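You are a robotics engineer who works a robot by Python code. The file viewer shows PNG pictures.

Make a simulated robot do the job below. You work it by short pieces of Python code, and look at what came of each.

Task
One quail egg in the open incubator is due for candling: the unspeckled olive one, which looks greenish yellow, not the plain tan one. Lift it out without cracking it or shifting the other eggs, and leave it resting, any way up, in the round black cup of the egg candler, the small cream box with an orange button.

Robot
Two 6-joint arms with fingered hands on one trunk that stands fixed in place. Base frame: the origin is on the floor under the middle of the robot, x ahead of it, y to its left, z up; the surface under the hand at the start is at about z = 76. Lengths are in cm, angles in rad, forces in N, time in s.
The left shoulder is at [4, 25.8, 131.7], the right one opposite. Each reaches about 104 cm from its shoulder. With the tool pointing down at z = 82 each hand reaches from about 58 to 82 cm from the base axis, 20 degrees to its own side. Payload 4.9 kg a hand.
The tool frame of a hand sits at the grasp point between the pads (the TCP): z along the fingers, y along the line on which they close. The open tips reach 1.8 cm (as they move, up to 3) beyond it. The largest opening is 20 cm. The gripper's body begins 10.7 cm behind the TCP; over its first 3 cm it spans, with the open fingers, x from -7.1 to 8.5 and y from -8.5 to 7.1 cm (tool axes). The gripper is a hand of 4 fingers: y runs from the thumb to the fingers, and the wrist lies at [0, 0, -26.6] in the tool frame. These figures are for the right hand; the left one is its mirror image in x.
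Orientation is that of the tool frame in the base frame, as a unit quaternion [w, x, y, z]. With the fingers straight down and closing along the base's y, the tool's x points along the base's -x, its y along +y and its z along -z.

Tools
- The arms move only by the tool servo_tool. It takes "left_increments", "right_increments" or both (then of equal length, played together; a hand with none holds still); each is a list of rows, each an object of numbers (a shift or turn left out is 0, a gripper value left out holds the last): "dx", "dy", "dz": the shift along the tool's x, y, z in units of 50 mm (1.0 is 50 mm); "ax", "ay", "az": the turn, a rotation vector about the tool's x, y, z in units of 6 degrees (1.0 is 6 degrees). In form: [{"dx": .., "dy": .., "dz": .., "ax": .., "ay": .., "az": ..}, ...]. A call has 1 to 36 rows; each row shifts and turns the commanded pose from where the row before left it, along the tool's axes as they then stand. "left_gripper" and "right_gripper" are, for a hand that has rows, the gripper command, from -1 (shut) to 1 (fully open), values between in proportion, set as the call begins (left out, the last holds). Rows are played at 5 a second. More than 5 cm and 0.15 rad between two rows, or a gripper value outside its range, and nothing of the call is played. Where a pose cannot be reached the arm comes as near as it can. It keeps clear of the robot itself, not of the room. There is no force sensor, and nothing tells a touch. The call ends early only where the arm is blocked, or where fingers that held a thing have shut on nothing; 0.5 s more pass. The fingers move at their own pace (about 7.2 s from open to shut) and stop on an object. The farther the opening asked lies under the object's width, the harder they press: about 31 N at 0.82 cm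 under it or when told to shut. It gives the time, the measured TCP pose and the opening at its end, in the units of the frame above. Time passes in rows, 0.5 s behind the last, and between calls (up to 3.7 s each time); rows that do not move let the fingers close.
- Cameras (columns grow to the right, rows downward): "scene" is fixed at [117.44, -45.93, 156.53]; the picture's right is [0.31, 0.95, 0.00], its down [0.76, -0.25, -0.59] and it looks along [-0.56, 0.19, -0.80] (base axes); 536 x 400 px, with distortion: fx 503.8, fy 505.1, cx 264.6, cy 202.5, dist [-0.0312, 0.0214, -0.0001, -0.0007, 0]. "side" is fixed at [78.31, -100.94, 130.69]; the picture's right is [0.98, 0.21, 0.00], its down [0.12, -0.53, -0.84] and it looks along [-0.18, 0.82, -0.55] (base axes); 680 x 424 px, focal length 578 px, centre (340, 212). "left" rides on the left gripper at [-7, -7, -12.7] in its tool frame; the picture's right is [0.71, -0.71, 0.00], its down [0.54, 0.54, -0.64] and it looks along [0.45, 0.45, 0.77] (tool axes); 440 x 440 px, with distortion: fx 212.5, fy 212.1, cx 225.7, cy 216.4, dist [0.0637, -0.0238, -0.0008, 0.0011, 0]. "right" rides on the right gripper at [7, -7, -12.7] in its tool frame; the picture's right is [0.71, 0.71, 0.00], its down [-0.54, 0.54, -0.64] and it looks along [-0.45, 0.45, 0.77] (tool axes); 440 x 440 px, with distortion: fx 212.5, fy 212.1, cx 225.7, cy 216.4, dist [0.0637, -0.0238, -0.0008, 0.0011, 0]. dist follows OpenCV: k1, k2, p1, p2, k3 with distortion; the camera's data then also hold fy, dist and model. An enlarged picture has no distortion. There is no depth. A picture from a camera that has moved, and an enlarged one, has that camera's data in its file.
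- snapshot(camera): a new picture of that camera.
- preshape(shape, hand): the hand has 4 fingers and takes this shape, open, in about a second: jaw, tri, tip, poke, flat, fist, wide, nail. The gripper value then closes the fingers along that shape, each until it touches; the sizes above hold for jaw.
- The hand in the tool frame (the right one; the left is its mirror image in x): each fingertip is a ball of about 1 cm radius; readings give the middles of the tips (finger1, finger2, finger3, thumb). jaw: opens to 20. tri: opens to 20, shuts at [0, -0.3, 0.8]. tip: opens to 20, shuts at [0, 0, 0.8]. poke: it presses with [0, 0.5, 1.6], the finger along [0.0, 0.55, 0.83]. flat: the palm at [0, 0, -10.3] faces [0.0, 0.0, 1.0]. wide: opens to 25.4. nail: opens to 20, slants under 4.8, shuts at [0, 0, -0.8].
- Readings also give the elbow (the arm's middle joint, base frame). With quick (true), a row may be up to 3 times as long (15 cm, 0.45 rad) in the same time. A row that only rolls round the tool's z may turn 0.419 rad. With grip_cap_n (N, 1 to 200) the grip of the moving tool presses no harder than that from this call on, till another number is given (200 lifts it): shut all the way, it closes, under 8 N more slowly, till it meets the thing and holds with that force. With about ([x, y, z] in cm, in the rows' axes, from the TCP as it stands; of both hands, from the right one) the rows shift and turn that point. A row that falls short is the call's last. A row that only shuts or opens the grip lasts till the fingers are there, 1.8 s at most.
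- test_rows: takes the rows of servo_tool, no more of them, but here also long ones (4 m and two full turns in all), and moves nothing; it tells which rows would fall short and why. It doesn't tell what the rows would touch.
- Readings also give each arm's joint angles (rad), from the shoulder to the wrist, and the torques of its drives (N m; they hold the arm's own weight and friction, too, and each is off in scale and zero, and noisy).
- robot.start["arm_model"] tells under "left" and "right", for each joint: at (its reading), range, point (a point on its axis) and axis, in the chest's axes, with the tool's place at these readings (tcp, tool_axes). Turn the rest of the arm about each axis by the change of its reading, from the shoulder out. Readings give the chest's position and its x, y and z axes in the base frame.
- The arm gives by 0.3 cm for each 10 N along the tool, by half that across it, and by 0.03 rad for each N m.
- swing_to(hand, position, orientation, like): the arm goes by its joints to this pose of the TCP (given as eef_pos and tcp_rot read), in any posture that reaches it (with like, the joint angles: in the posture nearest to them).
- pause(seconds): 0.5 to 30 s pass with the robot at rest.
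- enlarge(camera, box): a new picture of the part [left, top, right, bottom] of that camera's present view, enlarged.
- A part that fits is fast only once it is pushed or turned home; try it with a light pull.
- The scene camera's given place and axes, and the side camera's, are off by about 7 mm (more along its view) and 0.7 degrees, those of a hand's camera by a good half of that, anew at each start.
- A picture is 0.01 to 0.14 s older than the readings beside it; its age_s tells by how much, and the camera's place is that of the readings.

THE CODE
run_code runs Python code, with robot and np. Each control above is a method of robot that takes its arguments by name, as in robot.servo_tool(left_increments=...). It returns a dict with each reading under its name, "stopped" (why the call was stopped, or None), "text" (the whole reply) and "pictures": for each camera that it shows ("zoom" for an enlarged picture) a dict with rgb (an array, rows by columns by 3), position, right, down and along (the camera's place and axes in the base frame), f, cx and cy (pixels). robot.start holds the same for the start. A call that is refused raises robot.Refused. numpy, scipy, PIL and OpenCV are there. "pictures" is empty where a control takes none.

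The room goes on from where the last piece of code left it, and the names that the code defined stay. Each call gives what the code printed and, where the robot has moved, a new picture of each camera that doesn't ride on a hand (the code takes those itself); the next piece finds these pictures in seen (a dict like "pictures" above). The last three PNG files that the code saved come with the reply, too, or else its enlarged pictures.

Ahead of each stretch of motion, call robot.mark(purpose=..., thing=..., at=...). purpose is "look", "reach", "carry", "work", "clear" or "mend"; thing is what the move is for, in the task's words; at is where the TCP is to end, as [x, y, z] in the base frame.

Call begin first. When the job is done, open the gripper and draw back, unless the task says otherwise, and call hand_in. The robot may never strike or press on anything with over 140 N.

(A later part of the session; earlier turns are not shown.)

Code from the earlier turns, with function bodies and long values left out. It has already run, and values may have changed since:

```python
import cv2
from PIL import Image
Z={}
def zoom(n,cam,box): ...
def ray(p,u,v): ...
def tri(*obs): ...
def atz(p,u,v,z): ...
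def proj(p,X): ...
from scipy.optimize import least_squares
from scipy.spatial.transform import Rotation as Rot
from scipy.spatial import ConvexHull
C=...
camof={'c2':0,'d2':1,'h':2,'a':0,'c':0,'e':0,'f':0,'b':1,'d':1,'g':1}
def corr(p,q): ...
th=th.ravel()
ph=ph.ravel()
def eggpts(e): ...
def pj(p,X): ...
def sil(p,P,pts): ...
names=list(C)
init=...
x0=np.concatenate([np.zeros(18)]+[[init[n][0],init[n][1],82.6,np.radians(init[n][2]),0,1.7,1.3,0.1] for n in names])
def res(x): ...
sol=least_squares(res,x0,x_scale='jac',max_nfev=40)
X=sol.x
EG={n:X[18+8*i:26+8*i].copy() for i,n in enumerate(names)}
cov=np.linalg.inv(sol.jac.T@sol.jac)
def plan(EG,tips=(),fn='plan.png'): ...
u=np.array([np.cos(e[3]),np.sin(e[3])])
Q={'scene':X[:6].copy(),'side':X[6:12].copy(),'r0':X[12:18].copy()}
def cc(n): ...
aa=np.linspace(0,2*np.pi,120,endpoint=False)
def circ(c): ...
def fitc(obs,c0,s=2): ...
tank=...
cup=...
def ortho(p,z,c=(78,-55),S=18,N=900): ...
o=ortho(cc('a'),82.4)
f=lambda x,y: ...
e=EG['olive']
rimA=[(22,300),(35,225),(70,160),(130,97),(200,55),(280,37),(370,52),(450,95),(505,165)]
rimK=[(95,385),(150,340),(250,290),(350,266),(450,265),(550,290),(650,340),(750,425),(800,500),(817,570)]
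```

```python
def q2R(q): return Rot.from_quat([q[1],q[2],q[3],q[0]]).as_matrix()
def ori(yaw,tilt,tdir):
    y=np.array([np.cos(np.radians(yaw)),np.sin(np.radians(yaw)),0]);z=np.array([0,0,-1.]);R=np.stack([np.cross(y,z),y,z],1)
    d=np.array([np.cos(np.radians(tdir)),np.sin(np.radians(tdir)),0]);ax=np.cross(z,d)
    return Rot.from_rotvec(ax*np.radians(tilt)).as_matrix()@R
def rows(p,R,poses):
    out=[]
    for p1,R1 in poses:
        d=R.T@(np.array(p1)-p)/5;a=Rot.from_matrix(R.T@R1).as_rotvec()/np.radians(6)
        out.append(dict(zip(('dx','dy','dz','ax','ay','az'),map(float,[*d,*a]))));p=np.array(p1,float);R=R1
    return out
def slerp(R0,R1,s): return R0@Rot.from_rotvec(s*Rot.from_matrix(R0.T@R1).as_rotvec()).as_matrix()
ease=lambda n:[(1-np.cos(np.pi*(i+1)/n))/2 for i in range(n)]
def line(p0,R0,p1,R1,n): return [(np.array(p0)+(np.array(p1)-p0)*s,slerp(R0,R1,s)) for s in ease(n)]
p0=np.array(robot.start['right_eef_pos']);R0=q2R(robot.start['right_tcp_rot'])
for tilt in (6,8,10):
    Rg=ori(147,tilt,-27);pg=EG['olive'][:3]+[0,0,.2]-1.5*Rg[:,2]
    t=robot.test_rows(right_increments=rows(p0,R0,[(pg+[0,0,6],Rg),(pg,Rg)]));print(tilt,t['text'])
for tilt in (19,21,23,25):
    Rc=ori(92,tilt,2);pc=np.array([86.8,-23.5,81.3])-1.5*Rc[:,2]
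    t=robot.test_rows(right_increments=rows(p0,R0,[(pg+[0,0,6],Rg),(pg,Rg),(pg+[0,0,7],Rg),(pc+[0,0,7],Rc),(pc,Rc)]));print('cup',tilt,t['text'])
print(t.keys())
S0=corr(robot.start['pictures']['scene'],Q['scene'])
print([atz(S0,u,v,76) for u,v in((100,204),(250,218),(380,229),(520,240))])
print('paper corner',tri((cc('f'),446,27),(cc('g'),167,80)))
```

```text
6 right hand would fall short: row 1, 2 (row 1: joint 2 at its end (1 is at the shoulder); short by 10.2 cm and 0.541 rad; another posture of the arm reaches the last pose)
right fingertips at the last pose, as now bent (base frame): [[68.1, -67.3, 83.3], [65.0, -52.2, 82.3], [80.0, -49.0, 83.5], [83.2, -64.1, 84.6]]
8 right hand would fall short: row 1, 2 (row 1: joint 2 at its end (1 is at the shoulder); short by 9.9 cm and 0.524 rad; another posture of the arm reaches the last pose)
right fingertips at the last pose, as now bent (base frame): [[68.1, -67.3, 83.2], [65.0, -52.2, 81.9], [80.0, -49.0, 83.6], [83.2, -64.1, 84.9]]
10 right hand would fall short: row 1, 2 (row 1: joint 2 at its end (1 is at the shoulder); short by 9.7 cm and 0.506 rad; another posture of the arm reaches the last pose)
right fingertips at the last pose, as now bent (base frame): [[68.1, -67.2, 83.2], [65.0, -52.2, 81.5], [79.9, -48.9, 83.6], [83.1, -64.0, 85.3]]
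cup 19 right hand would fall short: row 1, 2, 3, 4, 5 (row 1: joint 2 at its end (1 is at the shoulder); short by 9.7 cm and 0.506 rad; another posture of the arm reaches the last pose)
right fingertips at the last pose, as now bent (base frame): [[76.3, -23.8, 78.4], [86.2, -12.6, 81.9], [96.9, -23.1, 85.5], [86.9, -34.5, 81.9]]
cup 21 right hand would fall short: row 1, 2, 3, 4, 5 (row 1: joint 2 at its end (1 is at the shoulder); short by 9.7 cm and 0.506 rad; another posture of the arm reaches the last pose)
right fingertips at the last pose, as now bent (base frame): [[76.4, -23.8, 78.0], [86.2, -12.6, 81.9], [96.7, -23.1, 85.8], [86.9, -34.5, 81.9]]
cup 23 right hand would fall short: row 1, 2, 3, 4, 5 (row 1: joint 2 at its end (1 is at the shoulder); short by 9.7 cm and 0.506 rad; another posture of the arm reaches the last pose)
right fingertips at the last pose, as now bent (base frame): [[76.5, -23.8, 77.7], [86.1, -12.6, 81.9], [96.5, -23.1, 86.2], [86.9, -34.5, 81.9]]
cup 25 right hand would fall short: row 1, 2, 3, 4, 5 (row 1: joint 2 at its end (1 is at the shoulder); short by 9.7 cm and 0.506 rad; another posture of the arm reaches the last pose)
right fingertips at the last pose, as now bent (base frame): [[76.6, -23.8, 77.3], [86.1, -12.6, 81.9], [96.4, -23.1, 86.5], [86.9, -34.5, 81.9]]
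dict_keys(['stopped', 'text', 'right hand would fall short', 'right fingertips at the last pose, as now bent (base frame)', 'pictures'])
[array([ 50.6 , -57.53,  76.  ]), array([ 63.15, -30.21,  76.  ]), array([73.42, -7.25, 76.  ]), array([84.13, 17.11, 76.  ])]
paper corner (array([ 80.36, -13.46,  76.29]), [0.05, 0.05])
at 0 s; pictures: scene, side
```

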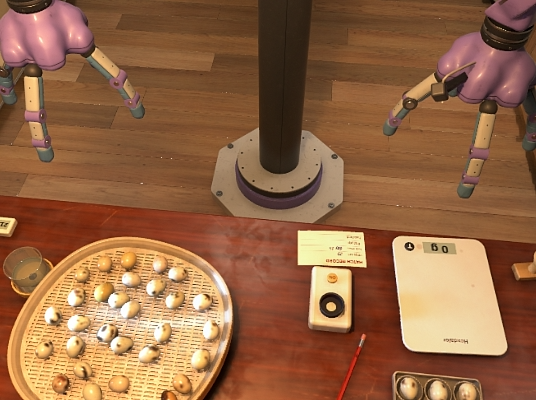

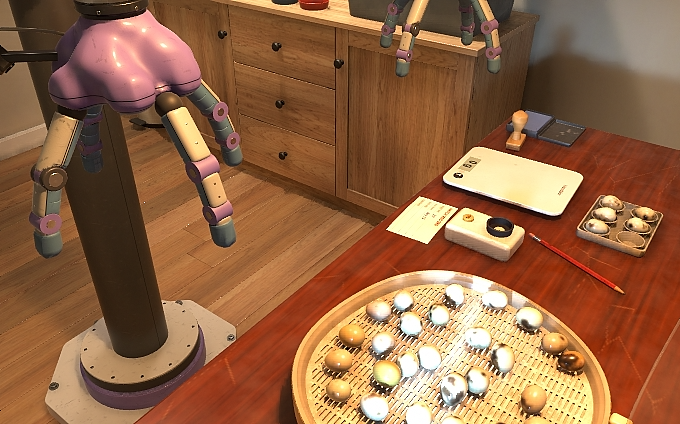

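```python
AM=robot.start['arm_model']['right'];CH=np.array([0,0,131.7])
at=np.array(AM['at']);rng=np.array(AM['range']);act=[0,1,3,4,5,6]
def fk(q,full=False):
    R=np.eye(3);t=np.zeros(3);pts=[]
    for i in act:
        ax=np.array(AM['axis'][i]);ax=ax/np.linalg.norm(ax);c=np.array(AM['point'][i])
        pts.append(R@c+t+CH)
        Ri=Rot.from_rotvec(ax*(q[i]-at[i])).as_matrix();t=t+R@(c-Ri@c);R=R@Ri
    p=R@np.array(AM['tcp'])+t+CH;Rt=R@np.array(AM['tool_axes']).T
    return (p,Rt,pts) if full else (p,Rt)
def ik(p,R,q0):
    def f(v):
        q=np.zeros(7);q[act]=v;pp,RR=fk(q);return np.r_[pp-p,20*Rot.from_matrix(R.T@RR).as_rotvec()]
    r=least_squares(f,np.clip(np.array(q0)[act],rng[act,0]+1e-4,rng[act,1]-1e-4),bounds=(rng[act,0],rng[act,1]),max_nfev=60)
    q=np.zeros(7);q[act]=r.x;return q,np.linalg.norm(r.fun)
Rg=ori(147,8,-27);pg=EG['olive'][:3]+[0,0,.2]-1.5*Rg[:,2]
rs=np.random.default_rng(0);sols=[]
for i in range(40):
    q,er=ik(pg+[0,0,7],Rg,rs.uniform(rng[:,0],rng[:,1]))
    if er<.05 and all(np.abs(q-s).max()>.05 for s in sols):sols.append(q)
Rc=ori(92,22,2);pc=np.array([86.8,-23.5,81.3])-1.5*Rc[:,2]
for s in sols:
    print('SOL',s.round(2));q=s
    for p,R in [(pg,Rg),(pg+[0,0,7],Rg)]+line(pg+[0,0,7],Rg,pc+[0,0,8],Rc,5)+[(pc,Rc)]:
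        q,er=ik(p,R,q);print('   ',q.round(2),round(er,2))
    print(' joint-space path:')
    for u in np.linspace(0,1,7):
        p,R=fk(at+(s-at)*u);print('    ',p.round(1),R[:,2].round(2))
```

```text
SOL [ 0.97  0.45  0.    0.7   0.85 -1.91 -2.3 ]
    [ 0.98  0.43  0.    0.5   0.72 -1.66 -2.44] 0.0
    [ 0.97  0.45  0.    0.7   0.85 -1.91 -2.3 ] 0.0
    [ 0.94  0.42  0.    0.75  0.86 -1.92 -2.16] 0.0
    [ 0.91  0.31  0.    0.83  0.83 -1.9  -1.83] 0.0
    [ 0.91  0.15  0.    0.86  0.7  -1.8  -1.48] 0.0
    [ 0.94  0.02  0.    0.8   0.53 -1.65 -1.22] 0.0
    [ 0.96 -0.03  0.    0.75  0.46 -1.58 -1.12] 0.0
    [ 0.99 -0.03  0.    0.5   0.35 -1.3  -1.22] 0.0
 joint-space path:
     [ 48.6 -55.4 100.4] [ 0.  0. -1.]
     [ 65.6 -57.9 112.3] [ 0.68  0.26 -0.69]
     [ 72.7 -72.3 127.6] [ 1.    0.   -0.07]
     [ 69.1 -90.7 129.3] [ 0.82 -0.55  0.16]
     [ 65.5 -97.3 114. ] [ 0.5  -0.84 -0.21]
     [ 68.8 -83.9  96.4] [ 0.3  -0.59 -0.75]
     [ 74.  -58.1  91.2] [ 0.12 -0.06 -0.99]
SOL [ 0.97  0.45  0.    0.7   2.76  1.91 -0.38]
    [ 0.98  0.43  0.    0.5   2.86  1.66 -0.3 ] 0.0
    [ 0.97  0.45  0.    0.7   2.76  1.91 -0.38] 0.0
    [ 0.94  0.42  0.    0.75  2.76  1.92 -0.26] 0.0
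    [0.91 0.31 0.   0.83 2.75 1.9  0.09] 0.0
    [0.91 0.15 0.   0.86 2.72 1.8  0.54] 0.0
    [0.94 0.02 0.   0.8  2.68 1.65 0.93] 0.0
    [ 0.96 -0.03  0.    0.75  2.66  1.58  1.09] 0.0
    [ 0.99 -0.03  0.    0.5   2.77  1.3   1.19] 0.0
 joint-space path:
     [ 48.6 -55.4 100.4] [ 0.  0. -1.]
     [ 54.6 -45.  114.4] [ 0.26  0.75 -0.61]
     [ 57.6 -50.4 139.5] [0.43 0.82 0.37]
     [ 50.1 -74.4 151.5] [0.11 0.06 0.99]
     [ 44.5 -95.8 134.2] [-0.29 -0.79  0.55]
     [ 54.8 -90.9 103.7] [-0.23 -0.85 -0.48]
     [ 74.  -58.1  91.2] [ 0.12 -0.06 -0.99]
at 0 s; pictures: none, as the robot has not moved
```

```python
Rg=ori(-33,8,-27);pg=EG['olive'][:3]+[0,0,.2]-1.5*Rg[:,2]
p1=np.array([70.,-57.5,100.])
qlike,er=ik(p1,Rg,[0.97,0.45,0,0.7,0.85,-1.91,0.84]);print(qlike.round(2),er)
def R2q(R):
    x,y,z,w=Rot.from_matrix(R).as_quat();return [float(w),float(x),float(y),float(z)]
robot.mark(purpose='reach',thing='the unspeckled olive quail egg',at=pg.round(1).tolist())
r=robot.preshape(shape='tip',hand='right');print(r['right_fingertips'])
try:
    r=robot.swing_to(hand='right',position=p1.tolist(),orientation=R2q(Rg),like=qlike.tolist());print(r['text'])
except robot.Refused as ex: print('refused',ex)
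```

```text
[ 0.87  0.53  0.    1.07  1.2  -2.33  1.16] 3.723887942799187e-14
[[14.32, -0.01, -1.08], [0.04, 10.89, 0.73], [-14.26, 0.0, -1.12], [-0.01, -10.93, 0.9]]
time: 8.2
left_eef_pos: [73.7, 2.34, 98.83]
left_tcp_rot: [0.0, 0.232, 0.973, 0.0]
left_finger_gap: 19.97
left_shape: jaw
left_fingertips: [[-11.02, -0.02, 0.82], [-0.05, 10.99, 0.8], [10.95, -0.04, 0.83], [0.08, -10.95, 0.79]]
left_joint angles: [1.054, -0.353, 0.0, 0.782, 0.703, -2.361, 2.244]
left_joint torques: [24.55, -0.46, -1.49, 15.25, -0.03, 0.08, 0.13]
left_elbow: [36.14, 12.75, 117.22]
right_eef_pos: [69.93, -57.44, 100.09]
right_tcp_rot: [0.06, 0.876, 0.477, 0.04]
right_finger_gap: 19.98
right_shape: tip
right_fingertips: [[14.63, 0.0, -1.39], [0.04, 10.89, 0.73], [-14.63, -0.06, -1.37], [-0.01, -10.93, 0.9]]
right_joint angles: [0.86, 0.531, 0.0, 1.075, 1.201, -2.332, 1.159]
right_joint torques: [26.1, 9.85, -3.22, 11.54, -0.04, -0.15, 0.05]
right_elbow: [30.79, -44.47, 113.16]
chest position: [0.03, -0.03, 131.61]
chest axes: [[1.0, 0.0, 0.0], [0.0, 1.0, -0.0001], [0.0, 0.0001, 1.0]]
at 8 s; pictures: scene, side
```

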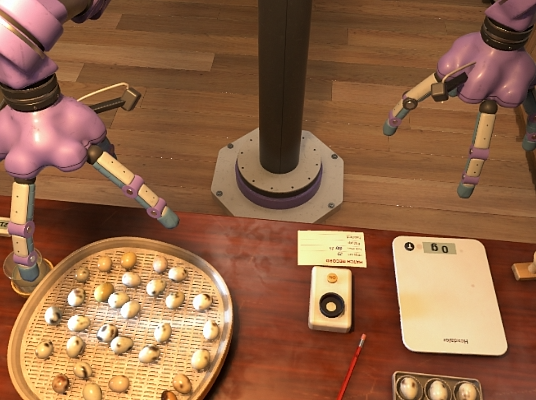

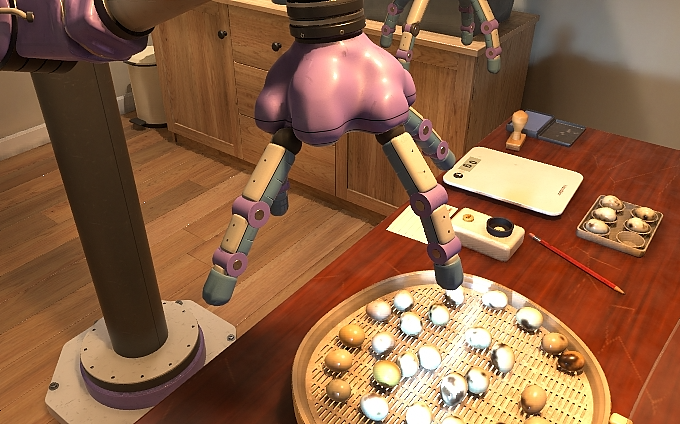

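```python
ST={'r0':robot.start}
def state(r): return np.array(r['right_eef_pos']),q2R(r['right_tcp_rot'])
def up(n,s=2):
    im=Image.fromarray(Z[n]['rgb']); im.resize((im.width*s,im.height*s),Image.LANCZOS).save(n+'_x2.png')
def zoomat(n,cam,P,w,ref=None):
    if ref is None: ref=robot.snapshot(camera=cam)['pictures'][cam]
    H,W=ref['rgb'].shape[:2];u,v=proj(ref,np.array(P,float))[0];h=w*H/W
    l=int(np.clip(u-w/2,0,W-w));t=int(np.clip(v-h/2,0,H-h))
    Z[n]=robot.enlarge(camera=cam,box=[l,t,l+w,int(t+h)])['pictures']['zoom'];return Z[n]
ST['r1']=r
Z['r1']=robot.snapshot(camera='right')['pictures']['right'];up('r1')
zoomat('h1','right',EG['olive'][:3],110,Z['r1']);up('h1')
pm,Rm=state(r)
for tilt in (6,7,8):
    Rg=ori(-33,tilt,-27);pg=EG['olive'][:3]+[0,0,.2]-1.5*Rg[:,2]
    t=robot.test_rows(right_increments=rows(pm,Rm,[(pg+[0,0,6],Rg),(pg,Rg)]));print(tilt,t['text'])
for tilt in (19,20,21,22):
    Rc=ori(-88,tilt,2);pc=np.array([86.8,-23.5,81.3])-1.5*Rc[:,2]
    t=robot.test_rows(right_increments=rows(pm,Rm,[(pg+[0,0,6],Rg),(pg,Rg),(pg+[0,0,7],Rg),(pc+[0,0,8],Rc),(pc,Rc)]));print('cup',tilt,t['text'])
```

```text
6 every row is in reach
right fingertips at the last pose, as now bent (base frame): [[81.9, -45.8, 85.7], [83.2, -64.1, 84.4], [65.9, -70.3, 85.3], [64.9, -52.2, 82.2]]
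7 every row is in reach
right fingertips at the last pose, as now bent (base frame): [[81.8, -45.8, 85.7], [83.1, -64.1, 84.6], [65.9, -70.3, 85.3], [64.9, -52.2, 82.0]]
8 every row is in reach
right fingertips at the last pose, as now bent (base frame): [[81.8, -45.8, 85.7], [83.1, -64.1, 84.8], [65.8, -70.2, 85.3], [64.9, -52.2, 81.9]]
cup 19 right hand would fall short: row 5 (row 5: the arm is stretched; short by 0.3 cm and 0.0 rad; no clear posture reaches the last pose from here; it does with the tool turned by [0.017, -0.524, 0.0] rad about the base axes)
right fingertips at the last pose, as now bent (base frame): [[99.8, -23.1, 88.8], [87.0, -34.4, 81.9], [72.1, -24.0, 79.3], [86.3, -12.5, 82.0]]
cup 20 every row is in reach
right fingertips at the last pose, as now bent (base frame): [[99.6, -23.1, 89.0], [87.0, -34.4, 81.9], [72.2, -24.0, 79.1], [86.3, -12.5, 82.0]]
cup 21 every row is in reach
right fingertips at the last pose, as now bent (base frame): [[99.5, -23.2, 89.2], [87.0, -34.4, 81.9], [72.2, -24.0, 78.8], [86.3, -12.5, 82.0]]
cup 22 every row is in reach
right fingertips at the last pose, as now bent (base frame): [[99.4, -23.2, 89.4], [87.0, -34.4, 81.9], [72.3, -24.0, 78.6], [86.3, -12.5, 82.0]]
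at 8 s; pictures: scene, side, r1_x2.png, h1_x2.png
```

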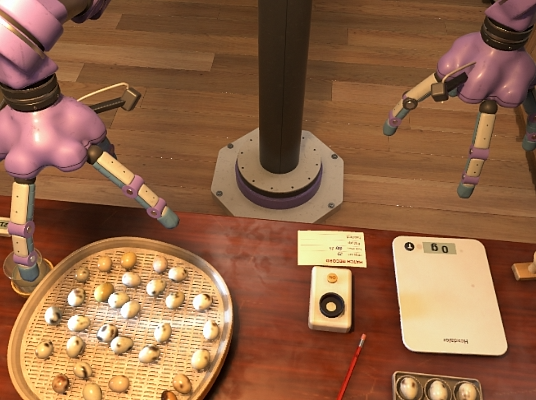

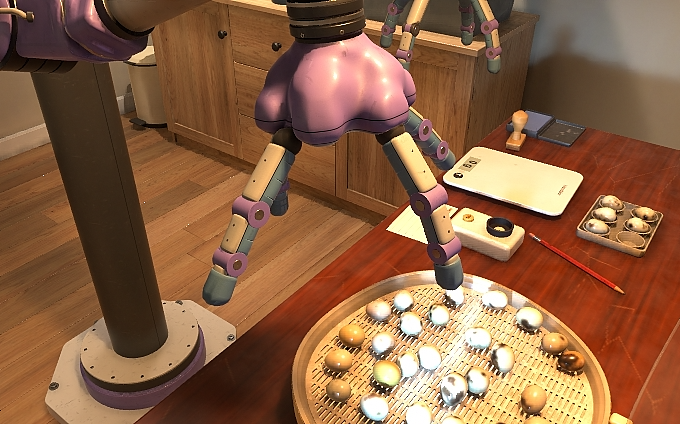

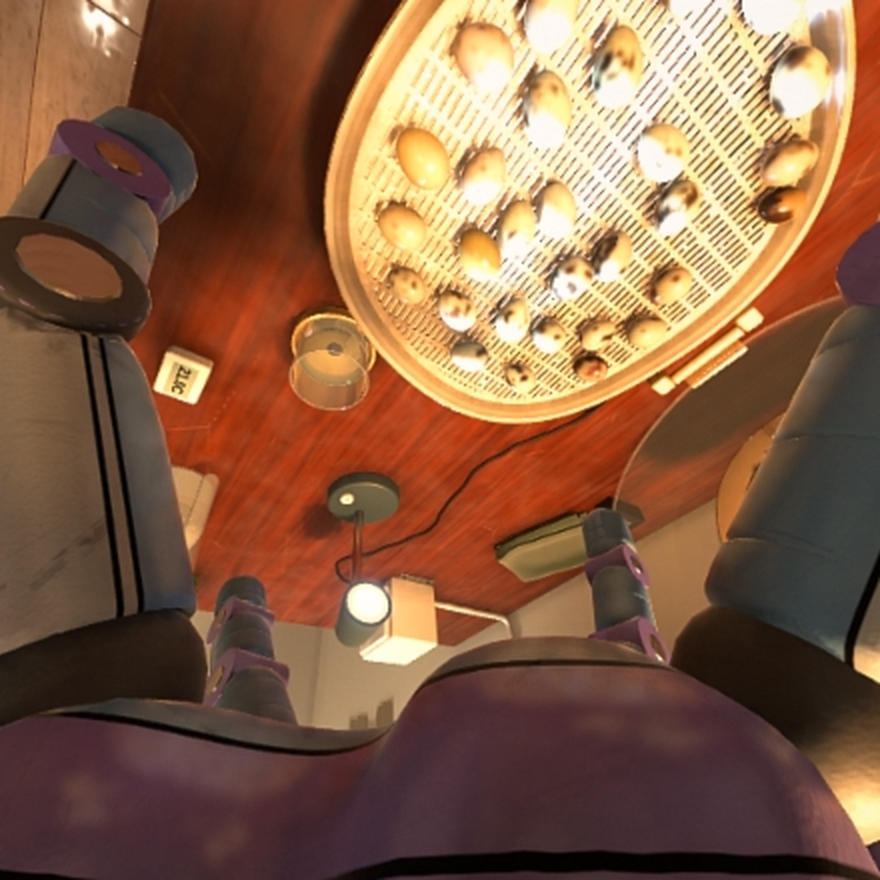

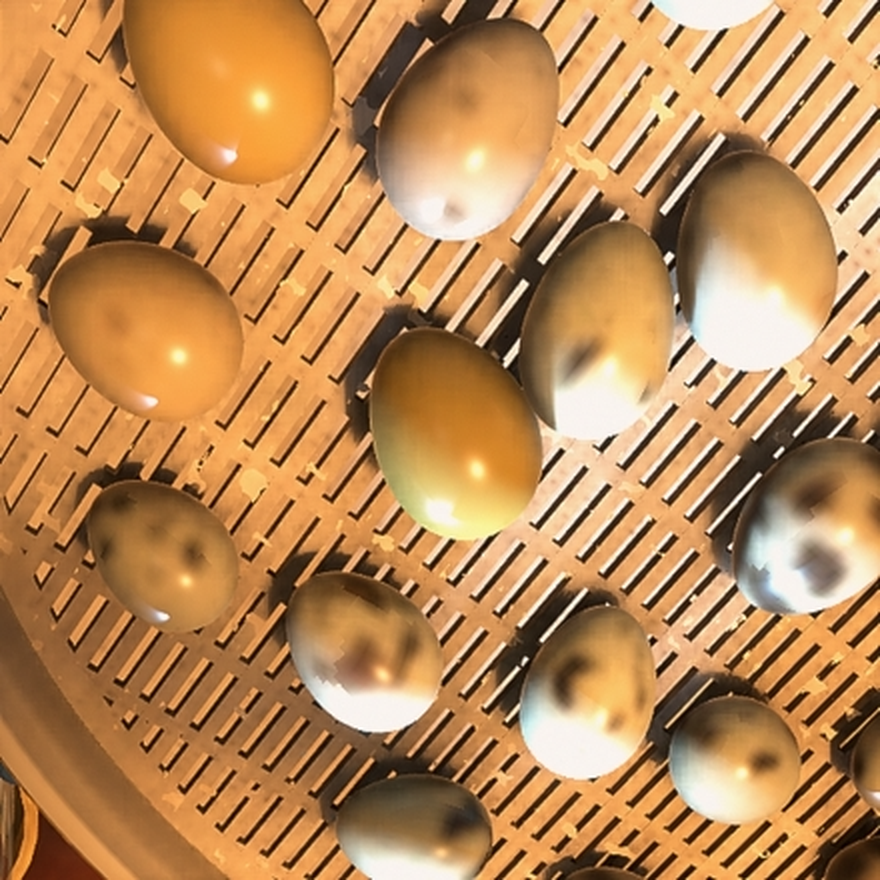

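```python
H1={'olive':[(370,410),(380,360),(420,328),(470,340),(518,385),(542,450),(530,500),(495,533),(460,540),(410,516),(378,462)],
'w1':[(520,350),(535,285),(575,235),(615,221),(652,242),(675,310),(666,375),(635,422),(590,440),(545,418)],
'w2':[(677,260),(690,200),(720,161),(755,151),(800,178),(830,230),(837,280),(815,340),(755,371),(700,342)],
'pink':[(376,150),(395,88),(445,35),(500,17),(542,35),(560,90),(545,165),(505,222),(450,240),(400,214)],
'br':[(286,630),(298,590),(335,572),(390,584),(428,622),(443,670),(425,717),(380,733),(325,710),(295,668)],
's':[(87,525),(100,492),(135,480),(190,493),(227,530),(240,578),(222,617),(178,633),(125,607),(96,565)],
'tan':[(48,300),(70,258),(130,240),(195,258),(235,302),(243,345),(222,397),(170,421),(105,400),(62,352)],
'tan2':[(122,20),(135,95),(180,160),(245,184),(305,156),(334,85),(320,25)],
'w3':[(520,710),(535,655),(570,617),(607,604),(640,625),(656,685),(635,750),(585,779),(540,758)]}
for n,v in H1.items():C[n]['h1']=v
def hcorr(p,m,d=np.zeros(6)):
    B=np.stack([p['right'],p['down'],p['along']],1)
    return corr(p,np.r_[B@m[:3]+d[:3],B@m[3:]+d[3:]])
HV=['h','h1'];NE=18+8*len(names)
def cams_of(x):
    cams={'c2':corr(Z['c2'],x[:6]),'d2':corr(Z['d2'],x[6:12])}
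    for j,n in enumerate(HV): cams[n]=hcorr(Z[n],x[12:18],x[NE+6*j:NE+6*j+6])
    return cams
def res(x):
    out=[];cams=cams_of(x)
    for i,n in enumerate(names):
        e=x[18+8*i:26+8*i];P=eggpts(e)
        for v,pts in C[n].items(): out.append(sil(cams[v],P,(np.array(pts)+.5)/2-.5)/0.7)
        out.append([e[4]/0.3,(e[7]-0.1)/0.05])
    s=np.array([.45]*3+[.007]*3)
    out+= [x[:6]/s,x[6:12]/s,x[12:18]/(s*.55)]
    out.append(x[NE:]/np.tile([.05]*3+[.002]*3,len(HV)))
    return np.concatenate(out)
def bundle():
    global X,EG
    x0=np.r_[X,np.zeros(NE+6*len(HV)-len(X))]
    sol=least_squares(res,x0,x_scale='jac',max_nfev=15);X=sol.x
    print(np.sqrt(np.mean(sol.fun**2)));print(X[:18].reshape(3,6).round(4));print(X[NE:].reshape(-1,6).round(4))
    EG={n:X[18+8*i:26+8*i].copy() for i,n in enumerate(names)}
    for n,e in EG.items(): print(n,e[:3].round(2),np.degrees(e[3:5]).round(1),e[5:].round(2),'floor',eggpts(e)[:,2].min().round(2))
    print(np.sqrt(np.diag(np.linalg.inv(sol.jac.T@sol.jac)))[12:21].round(3))
np.set_printoptions(suppress=True);bundle()
```

```text
0.806187510507033
[[-0.1254  0.2812 -0.0525  0.0076  0.0022 -0.0026]
 [ 0.2048  0.2843  0.5081 -0.0042 -0.001   0.0025]
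 [ 0.0515 -0.032   0.1782  0.0004 -0.0017  0.0009]]
[[-0.0048  0.0029  0.0276 -0.     -0.0011 -0.0002]
 [ 0.0038 -0.0099 -0.0331  0.0011  0.0001 -0.0001]]
olive [ 74.23 -58.08  82.51] [135.2  16.5] [1.8  1.38 0.12] floor 81.15
w1 [ 76.28 -56.07  82.34] [89.2 18.1] [1.67 1.29 0.09] floor 81.05
w2 [ 78.52 -54.54  82.36] [120.5  17.9] [1.64 1.29 0.1 ] floor 81.07
pink [ 73.31 -53.52  82.34] [62.3 10. ] [1.6  1.26 0.13] floor 81.09
br [ 73.65 -62.44  82.34] [146.   10.4] [1.68 1.27 0.07] floor 81.07
s [ 69.62 -61.19  82.22] [156.5  26.2] [1.5  1.14 0.11] floor 81.05
tan [ 68.77 -57.35  82.35] [172.6  21.6] [1.65 1.27 0.11] floor 81.07
tan2 [ 69.43 -53.37  82.44] [152.7  20.5] [1.71 1.35 0.12] floor 81.1
w3 [ 78.29 -62.6   82.35] [85.  21.7] [1.69 1.29 0.1 ] floor 81.05
[0.103 0.178 0.162 0.002 0.003 0.003 0.112 0.092 0.294]
at 8 s; pictures: none, as the robot has not moved
```

```python
Rg=ori(-33,7,-27);pg=EG['olive'][:3]+[0,0,.2]-1.5*Rg[:,2]
p2=pg+[0,0,4.0]
robot.mark(purpose='reach',thing='the unspeckled olive quail egg',at=pg.round(1).tolist())
pcmd,Rcmd=state(r)
def go(poses,**kw):
    global pcmd,Rcmd,r
    r=robot.servo_tool(right_increments=rows(pcmd,Rcmd,poses),**kw);pcmd,Rcmd=np.array(poses[-1][0]),poses[-1][1]
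    pm,Rm=state(r);T=np.array(r['right_fingertips'])
    print('t',r['time'],'stopped',r['stopped'],'pos',pm,'err',(pm-pcmd).round(2),Rot.from_matrix(Rm@Rcmd.T).as_rotvec().round(4),'gap',r['right_finger_gap'])
    print('tips tool',T.tolist());print('tips base',(T@Rm.T+pm).round(2).tolist());print(r['right_joint angles'],r['right_joint torques'])
    return r
go(line(pcmd,Rcmd,p2,Rg,27),right_gripper=-0.55)
ST['r2']=r
Z['r2']=robot.snapshot(camera='right')['pictures']['right'];up('r2')
zoomat('h2','right',EG['olive'][:3]+[0,0,1],170,Z['r2']);up('h2')
zoomat('s2','side',EG['olive'][:3]+[0,0,2.5],150);up('s2')
```

```text
t 16.3 stopped None pos [ 74.03 -57.94  88.15] err [-0.03  0.05 -0.05] [-0.0001  0.0014  0.0014] gap 4.49
tips tool [[14.4, 0.01, -1.12], [0.06, 3.17, 0.76], [-14.42, 0.05, -1.11], [0.06, -3.35, 0.78]]
tips base [[81.73, -45.79, 89.43], [76.78, -59.64, 87.78], [66.13, -70.02, 89.09], [71.36, -56.12, 86.97]]
[1.004, 0.436, 0.0, 0.56, 0.775, -1.794, 0.768] [27.61, 7.09, -2.76, 13.23, -0.03, -0.01, 0.09]
at 16 s; pictures: scene, side, r2_x2.png, h2_x2.png, s2_x2.png
```

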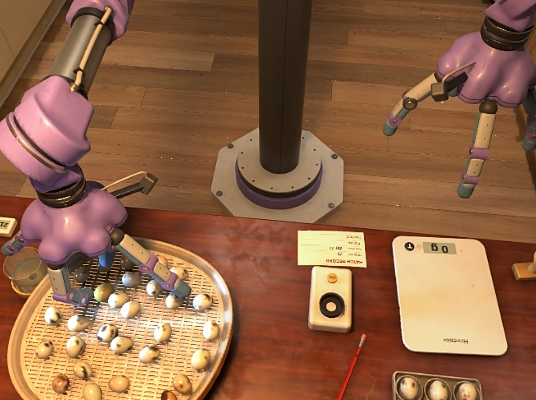

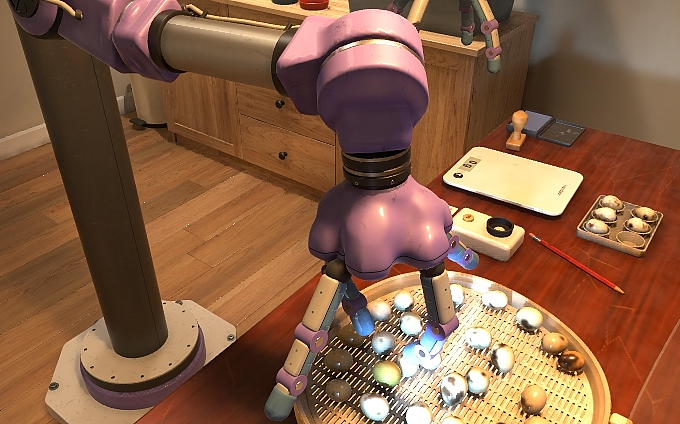

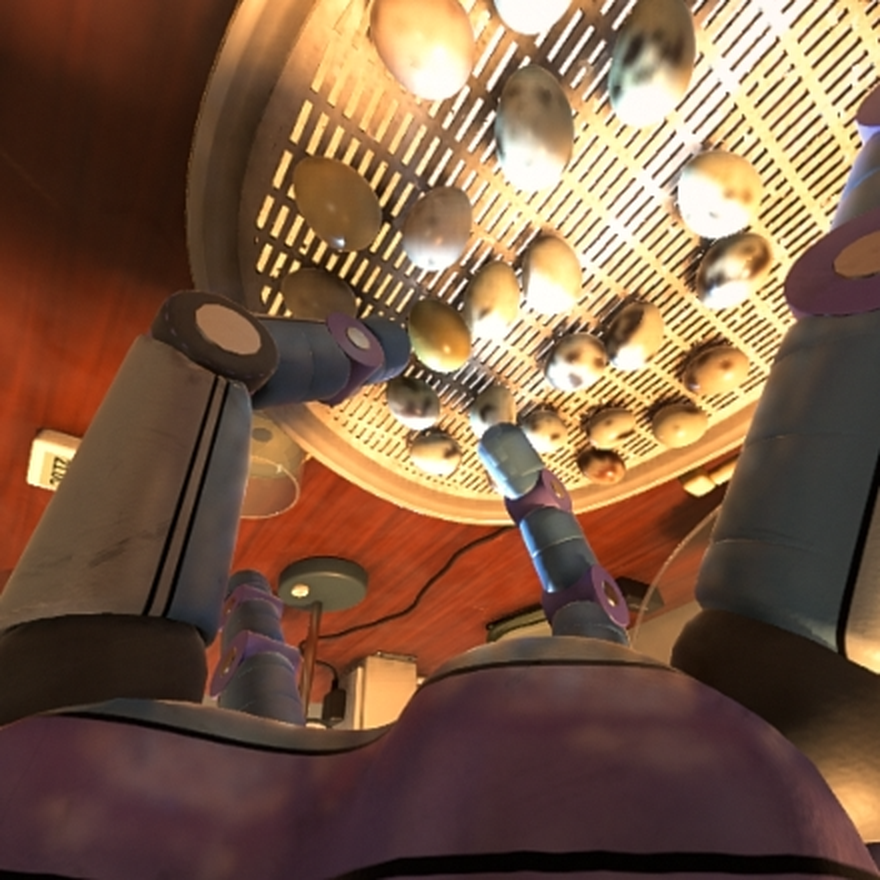

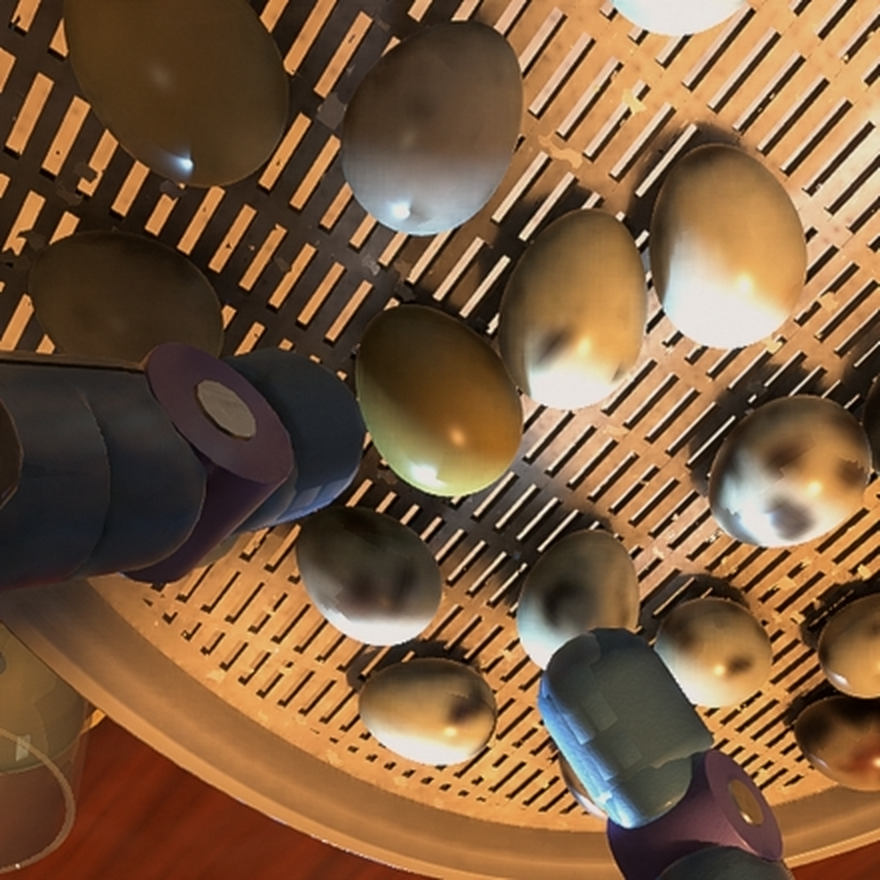

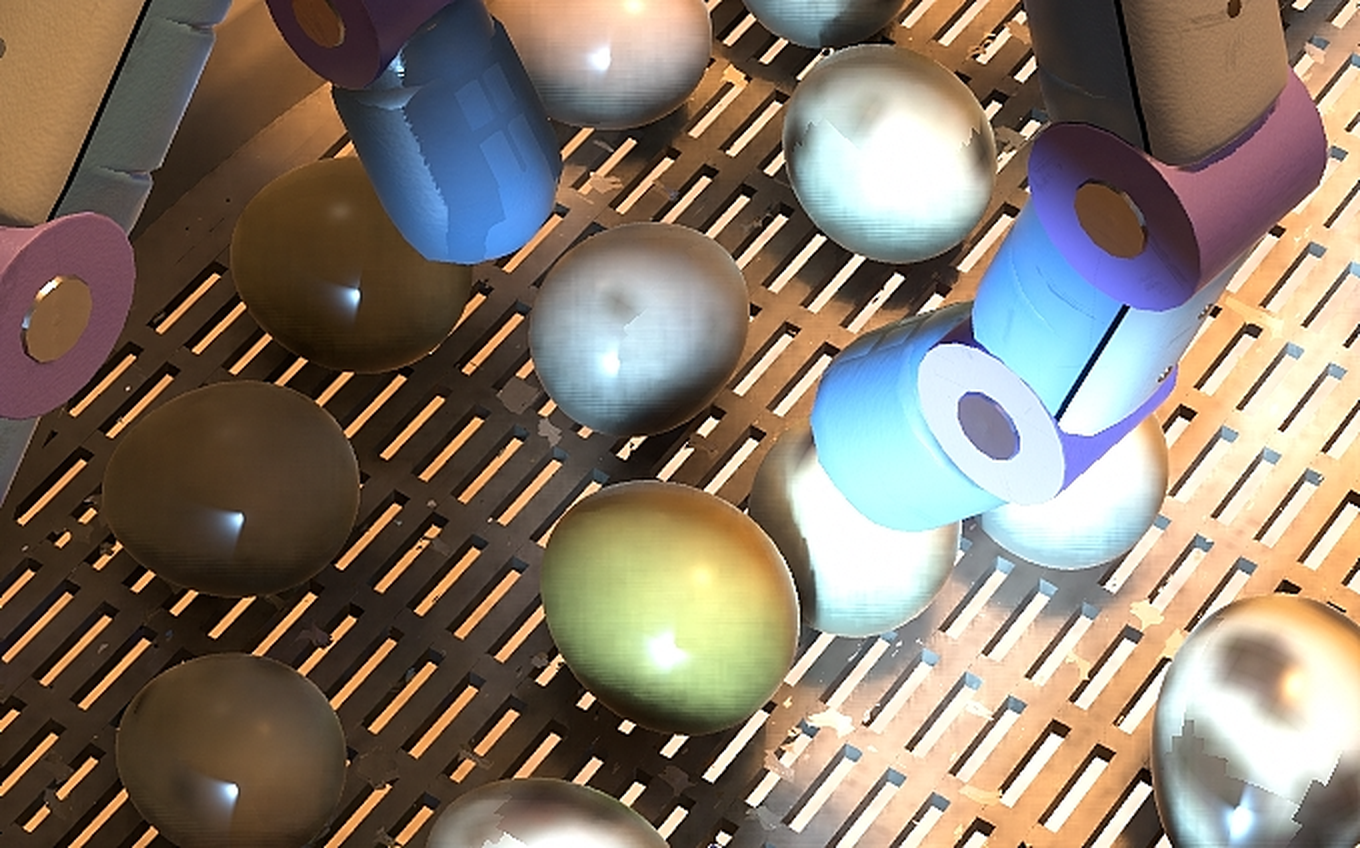

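```python
H2={'olive':[(356,370),(367,328),(405,305),(455,320),(500,362),(522,415),(513,458),(483,488),(447,496),(400,477),(370,435)],
'w1':[(499,325),(514,268),(550,223),(590,208),(626,228),(648,290),(641,345),(612,392),(570,409),(525,392)],
'w2':[(650,240),(662,190),(690,153),(724,143),(768,168),(798,215),(806,265),(785,320),(727,348),(672,320)],
'pink':[(341,150),(360,88),(410,38),(465,20),(505,38),(523,92),(510,160),(472,217),(420,235),(367,210)],
'br':[(297,555),(395,519),(428,550),(442,590),(428,628),(387,646),(335,626),(306,592)],
'tan':[(30,285),(52,246),(110,229),(170,246),(210,285),(222,325)],
'tan2':[(66,40),(90,105),(140,165),(205,187),(262,160),(288,95),(270,35)],
'w3':[(517,615),(530,573),(560,541),(595,530),(625,547),(639,595)]}
for n,v in H2.items():C[n]['h2']=v
HV.append('h2');bundle()
zoomat('t2','scene',EG['olive'][:3]+[0,0,2.5],110)
def overlay(n,p,balls,eggs=(),s=2):
    im=np.array(Image.fromarray(Z[n]['rgb']).resize((Z[n]['rgb'].shape[1]*s,Z[n]['rgb'].shape[0]*s),Image.LANCZOS))
    for P,col in [(eggpts([*b,0,0,1,1,0]),(255,0,0)) for b in balls]+[(eggpts(e),(0,255,0)) for e in eggs]:
        q=(pj(p,P)+.5)*s-.5;cv2.polylines(im,[q[ConvexHull(q).vertices].round().astype(np.int32)],True,col,1,cv2.LINE_AA)
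    Image.fromarray(im).save(n+'_o.png')
def tips(r): pm,Rm=state(r);return np.array(r['right_fingertips'])@Rm.T+pm
T=tips(r)[[1,3]]
overlay('h2',cams_of(X)['h2'],T,[EG['olive']]);overlay('s2',corr(Z['s2'],X[6:12]),T,[EG['olive']]);overlay('t2',corr(Z['t2'],X[:6]),T,[EG['olive']])
```

```text
0.8049791824816741
[[ 0.1141  0.5908  0.0252  0.0048  0.002  -0.0025]
 [ 0.1755  0.2166  0.5069 -0.0052 -0.0022  0.0012]
 [ 0.1553 -0.0757  0.1819  0.0023 -0.0027 -0.0002]]
[[-0.0105  0.0036  0.0244  0.0001 -0.0013 -0.0002]
 [ 0.0046  0.0037 -0.0658  0.0007  0.0004 -0.0008]
 [ 0.0024 -0.0172  0.0348  0.0011  0.0003  0.0008]]
olive [ 74.29 -58.04  82.29] [135.   16.9] [1.81 1.38 0.13] floor 80.92
w1 [ 76.36 -56.02  82.11] [89.2 18.3] [1.68 1.29 0.09] floor 80.81
w2 [ 78.6  -54.48  82.12] [120.2  18. ] [1.65 1.29 0.11] floor 80.83
pink [ 73.38 -53.46  82.11] [62.5 10. ] [1.61 1.27 0.13] floor 80.86
br [ 73.72 -62.42  82.12] [145.9  10.5] [1.69 1.28 0.07] floor 80.85
s [ 69.66 -61.17  82.  ] [156.6  26.3] [1.5  1.15 0.11] floor 80.83
tan [ 68.82 -57.31  82.12] [173.   22.7] [1.65 1.28 0.1 ] floor 80.82
tan2 [ 69.47 -53.3   82.2 ] [152.   21.3] [1.72 1.36 0.13] floor 80.85
w3 [ 78.37 -62.58  82.14] [85.  20.8] [1.69 1.29 0.1 ] floor 80.84
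[0.091 0.164 0.16  0.002 0.002 0.002 0.089 0.081 0.246]
at 16 s; pictures: h2_o.png, s2_o.png, t2_o.png
```

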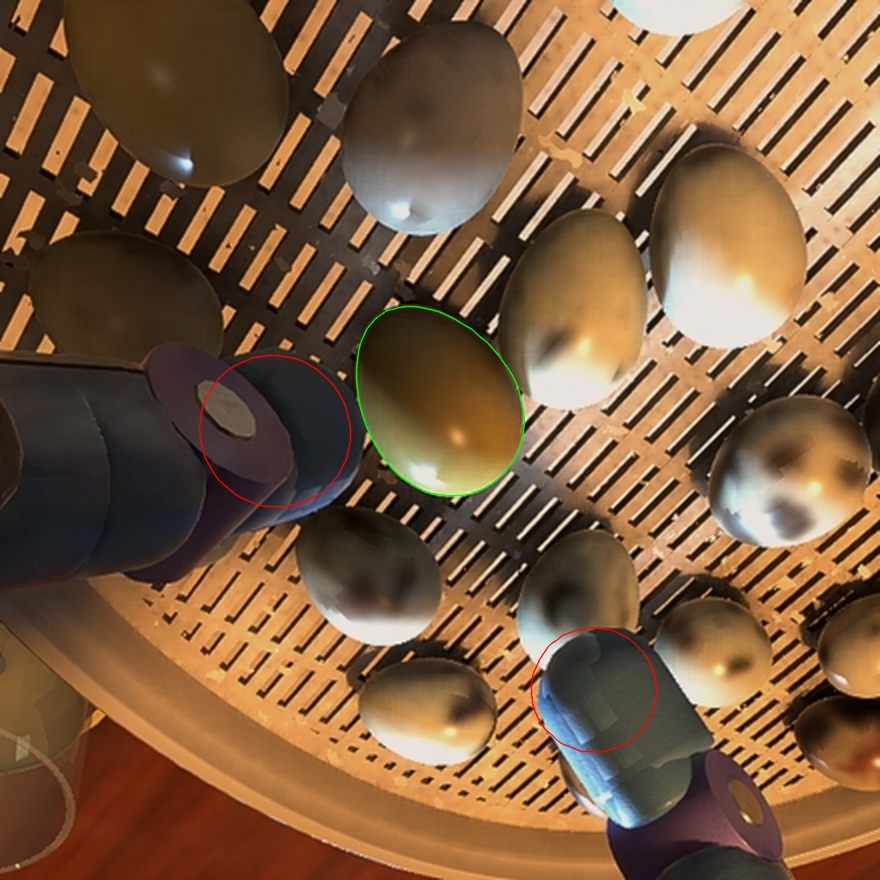

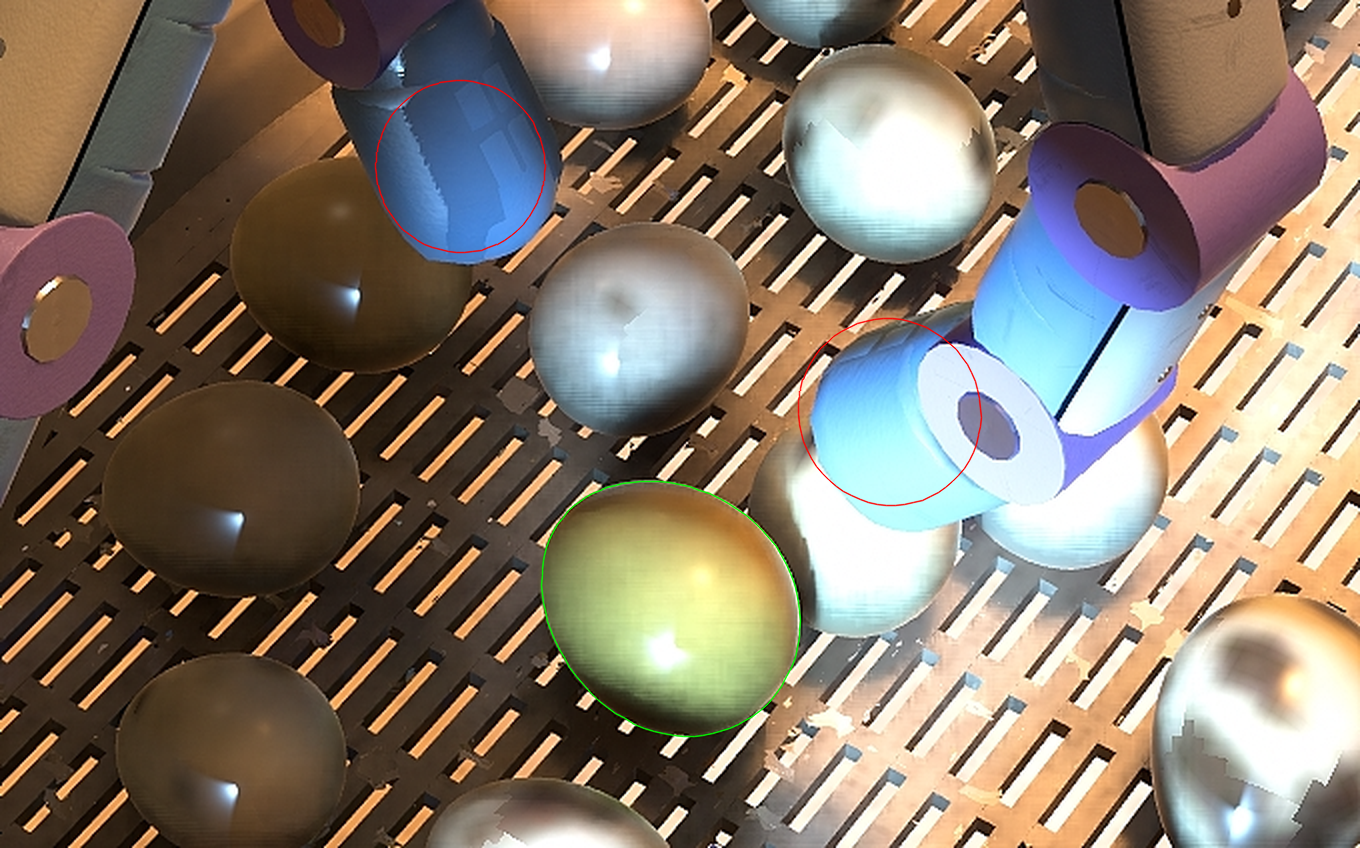

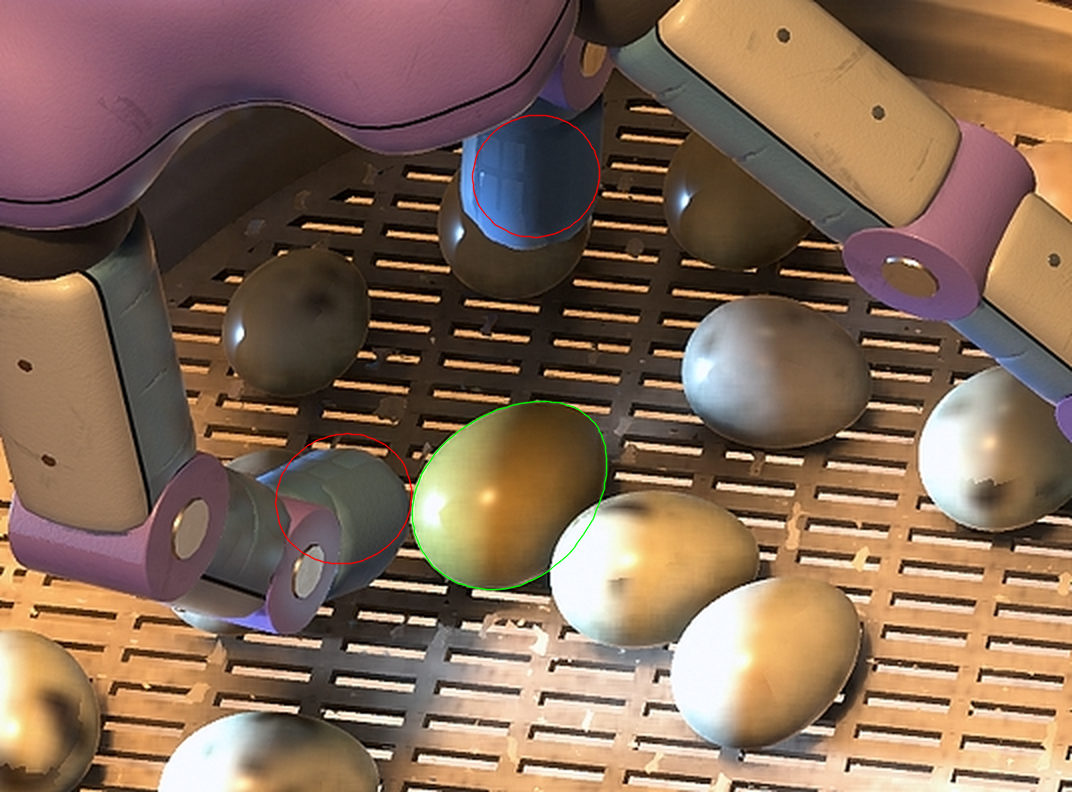

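```python
cv={'h2':cams_of(X)['h2'],'s2':corr(Z['s2'],X[6:12]),'t2':corr(Z['t2'],X[:6])}
ob2={'h2':[(540,690),(553,655),(580,635),(610,628),(640,638)],'s2':[(812,420),(825,372),(820,462),(860,512),(915,531),(865,338)],'t2':[(335,447),(378,455),(405,480),(411,515),(398,555),(300,456)]}
obT={'h2':[(270,348),(320,362),(352,395),(364,432),(352,480),(315,512)],'s2':[(405,238),(440,260),(475,264),(520,251),(552,212),(561,165)],'t2':[(461,190),(480,230),(525,250),(570,235),(596,205)]}
pm,Rm=state(r);TF=[]
for ob,t in((ob2,T[0]),(obT,T[1])):
    s=least_squares(lambda c:np.concatenate([sil(cv[v],eggpts([*c[:3],0,0,c[3],c[3],0]),(np.array(p)+.5)/2-.5) for v,p in ob.items()]),[*t,1])
    print(s.x.round(2),'tool',(Rm.T@(s.x[:3]-pm)).round(2),np.sqrt(np.mean(s.fun**2)).round(2));TF.append(s.x)
for o in ([(cv['h2'],745/2,802/2),(cv['t2'],309/2,572/2)],[(cv['h2'],225/2,408/2),(cv['t2'],593/2,54/2)]):
    P,er=tri(*o);print('pin tool',(Rm.T@(P-pm)).round(2),er)
from scipy.spatial import cKDTree
KD={n:cKDTree(eggpts(e)) for n,e in EG.items()}
def clear(c,R,half,rad=1.08):
    out={}
    for nm,sg in(('f2',1),('th',-1)):
        P=np.array([c+R@np.array([0,sg*(half+s*.66),-s*.75]) for s in np.linspace(0,4,12)])
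        d={n:round(float(k.query(P)[0].min()-rad),2) for n,k in KD.items()};d={n:v for n,v in d.items() if v<1};d['floor']=round(float(P[0,2]-rad-80.85),2);out[nm]=d
    return out
for yaw in(-42,-38,-33,-28):
    print(yaw,clear(EG['olive'][:3]+[0,0,.2],ori(yaw,6.5,-27),3.28))
```

```text
[ 77.07 -59.79  87.75   1.1 ] tool [0.09 3.48 0.82] 0.53
[ 71.45 -56.17  86.99   1.12] tool [ 0.07 -3.25  0.78] 0.78
pin tool [ 1.09  5.38 -0.91] [0.02, 0.02]
pin tool [ 1.03 -4.45 -1.41] [0.0, 0.0]
-42 {'f2': {'olive': 0.43, 'w3': 0.4, 'floor': 0.92}, 'th': {'olive': 0.42, 'pink': 0.13, 'tan': 0.64, 'tan2': -0.41, 'floor': 0.2}}
-38 {'f2': {'olive': 0.43, 'w3': 0.46, 'floor': 0.93}, 'th': {'olive': 0.43, 'pink': 0.37, 'tan': 0.37, 'tan2': -0.31, 'floor': 0.2}}
-33 {'f2': {'olive': 0.44, 'w3': 0.58, 'floor': 0.93}, 'th': {'olive': 0.45, 'pink': 0.66, 'tan': 0.03, 'tan2': -0.09, 'floor': 0.19}}
-28 {'f2': {'olive': 0.45, 'w1': 0.98, 'w3': 0.75, 'floor': 0.93}, 'th': {'olive': 0.47, 'pink': 0.94, 'tan': -0.29, 'tan2': 0.19, 'floor': 0.19}}
at 16 s; pictures: none, as the robot has not moved
```

```python
pr=hcorr(Z['r2'],X[12:18],X[NE+12:NE+18])
def onx(p,u,v,x):
    o,d=ray(p,u,v);o=Rm.T@(o-pm);d=Rm.T@d;return (o+d*(x-o[0])/d[0]).round(2)
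print('thumb mid',onx(pr,228/2,328/2,1.15),'thumb dist',onx(pr,358/2,337/2,1.05),'f2 mid',onx(pr,613/2,593/2,1.2),'f2 dist',onx(pr,559/2,490/2,1.09))
F2=[np.array(v) for v in([0,3.48,.82],[0,5.38,-.91],onx(pr,613/2,593/2,1.2)*[0,1,1])]
TH=[np.array(v) for v in([0,-3.25,.78],[0,-4.45,-1.41],onx(pr,228/2,328/2,1.15)*[0,1,1])]
mid=np.array([0.07,0.1,0.8])
def clear(c,R,inn=0,rad=1.11):
    out={}
    for nm,F,sg in(('f2',F2,1),('th',TH,-1)):
        L=np.r_[np.linspace(F[0],F[1],10),np.linspace(F[1],F[2],10)]-mid*[0,1,1]-[0,sg*inn,0]
        P=c+L@R.T
        d={n:round(float(k.query(P)[0].min()-rad),2) for n,k in KD.items()};d={n:v for n,v in d.items() if v<1};d['floor']=round(float(P[0,2]-rad-80.85),2);out[nm]=d
    return out
for yaw in(-40,-37,-35,-33,-30):
    print(yaw,clear(EG['olive'][:3]+[0,0,.15],ori(yaw,7,-27)))
for tilt in (6.5,7,7.5,8):
    R_=ori(-34,tilt,-27);p_=EG['olive'][:3]+[0,0,.15]-R_@mid
    print(tilt,ik(p_,R_,r['right_joint angles']),robot.test_rows(right_increments=rows(pcmd,Rcmd,[(p_,R_)]))['text'])
```

```text
thumb mid [ 1.15 -7.02 -4.72] thumb dist [ 1.05 -4.46 -1.39] f2 mid [ 1.2   7.2  -4.68] f2 dist [ 1.09  5.46 -0.93]
-40 {'f2': {'olive': 0.49, 'w3': 0.2, 'floor': 0.86}, 'th': {'olive': 0.46, 'pink': 0.22, 'tan': 0.49, 'tan2': -0.03, 'floor': 0.1}}
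-37 {'f2': {'olive': 0.49, 'w3': 0.28, 'floor': 0.87}, 'th': {'olive': 0.47, 'pink': 0.4, 'tan': 0.3, 'tan2': 0.04, 'floor': 0.1}}
-35 {'f2': {'olive': 0.5, 'w3': 0.33, 'floor': 0.87}, 'th': {'olive': 0.47, 'pink': 0.51, 'tan': 0.17, 'tan2': 0.1, 'floor': 0.1}}
-33 {'f2': {'olive': 0.5, 'w3': 0.4, 'floor': 0.87}, 'th': {'olive': 0.48, 'pink': 0.63, 'tan': 0.05, 'tan2': 0.17, 'floor': 0.09}}
-30 {'f2': {'olive': 0.51, 'w3': 0.5, 'floor': 0.87}, 'th': {'olive': 0.5, 'pink': 0.8, 'tan': -0.13, 'tan2': 0.3, 'floor': 0.09}}
6.5 (array([ 1.1190961 ,  0.41346833,  0.        ,  0.24026312,  0.61734011,
       -1.52533411,  0.63379155]), np.float64(1.0418005874310048e-13)) every row is in reach
right fingertips at the last pose, as now bent (base frame): [[82.1, -46.0, 84.4], [76.8, -59.8, 82.7], [65.9, -69.9, 84.0], [71.5, -56.2, 82.0]]
7 (array([ 1.06386532,  0.41642863,  0.        ,  0.33594072,  0.65346977,
       -1.57040492,  0.66372269]), np.float64(1.150719788268384e-12)) every row is in reach
right fingertips at the last pose, as now bent (base frame): [[82.1, -46.0, 84.4], [76.8, -59.8, 82.7], [65.9, -69.9, 84.0], [71.5, -56.2, 81.9]]
7.5 (array([ 1.02989458,  0.41864734,  0.        ,  0.39377397,  0.67326916,
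       -1.59243003,  0.68099571]), np.float64(7.349001938534422e-11)) every row is in reach
right fingertips at the last pose, as now bent (base frame): [[82.1, -46.0, 84.5], [76.8, -59.8, 82.7], [65.9, -69.9, 83.9], [71.5, -56.2, 81.9]]
8 (array([ 1.00279655,  0.42062637,  0.        ,  0.43932774,  0.68764748,
       -1.60689632,  0.69408863]), np.float64(4.0888485333935674e-14)) every row is in reach
right fingertips at the last pose, as now bent (base frame): [[82.0, -46.0, 84.5], [76.8, -59.8, 82.7], [65.9, -69.8, 83.9], [71.5, -56.2, 81.9]]
at 16 s; pictures: scene, side
```

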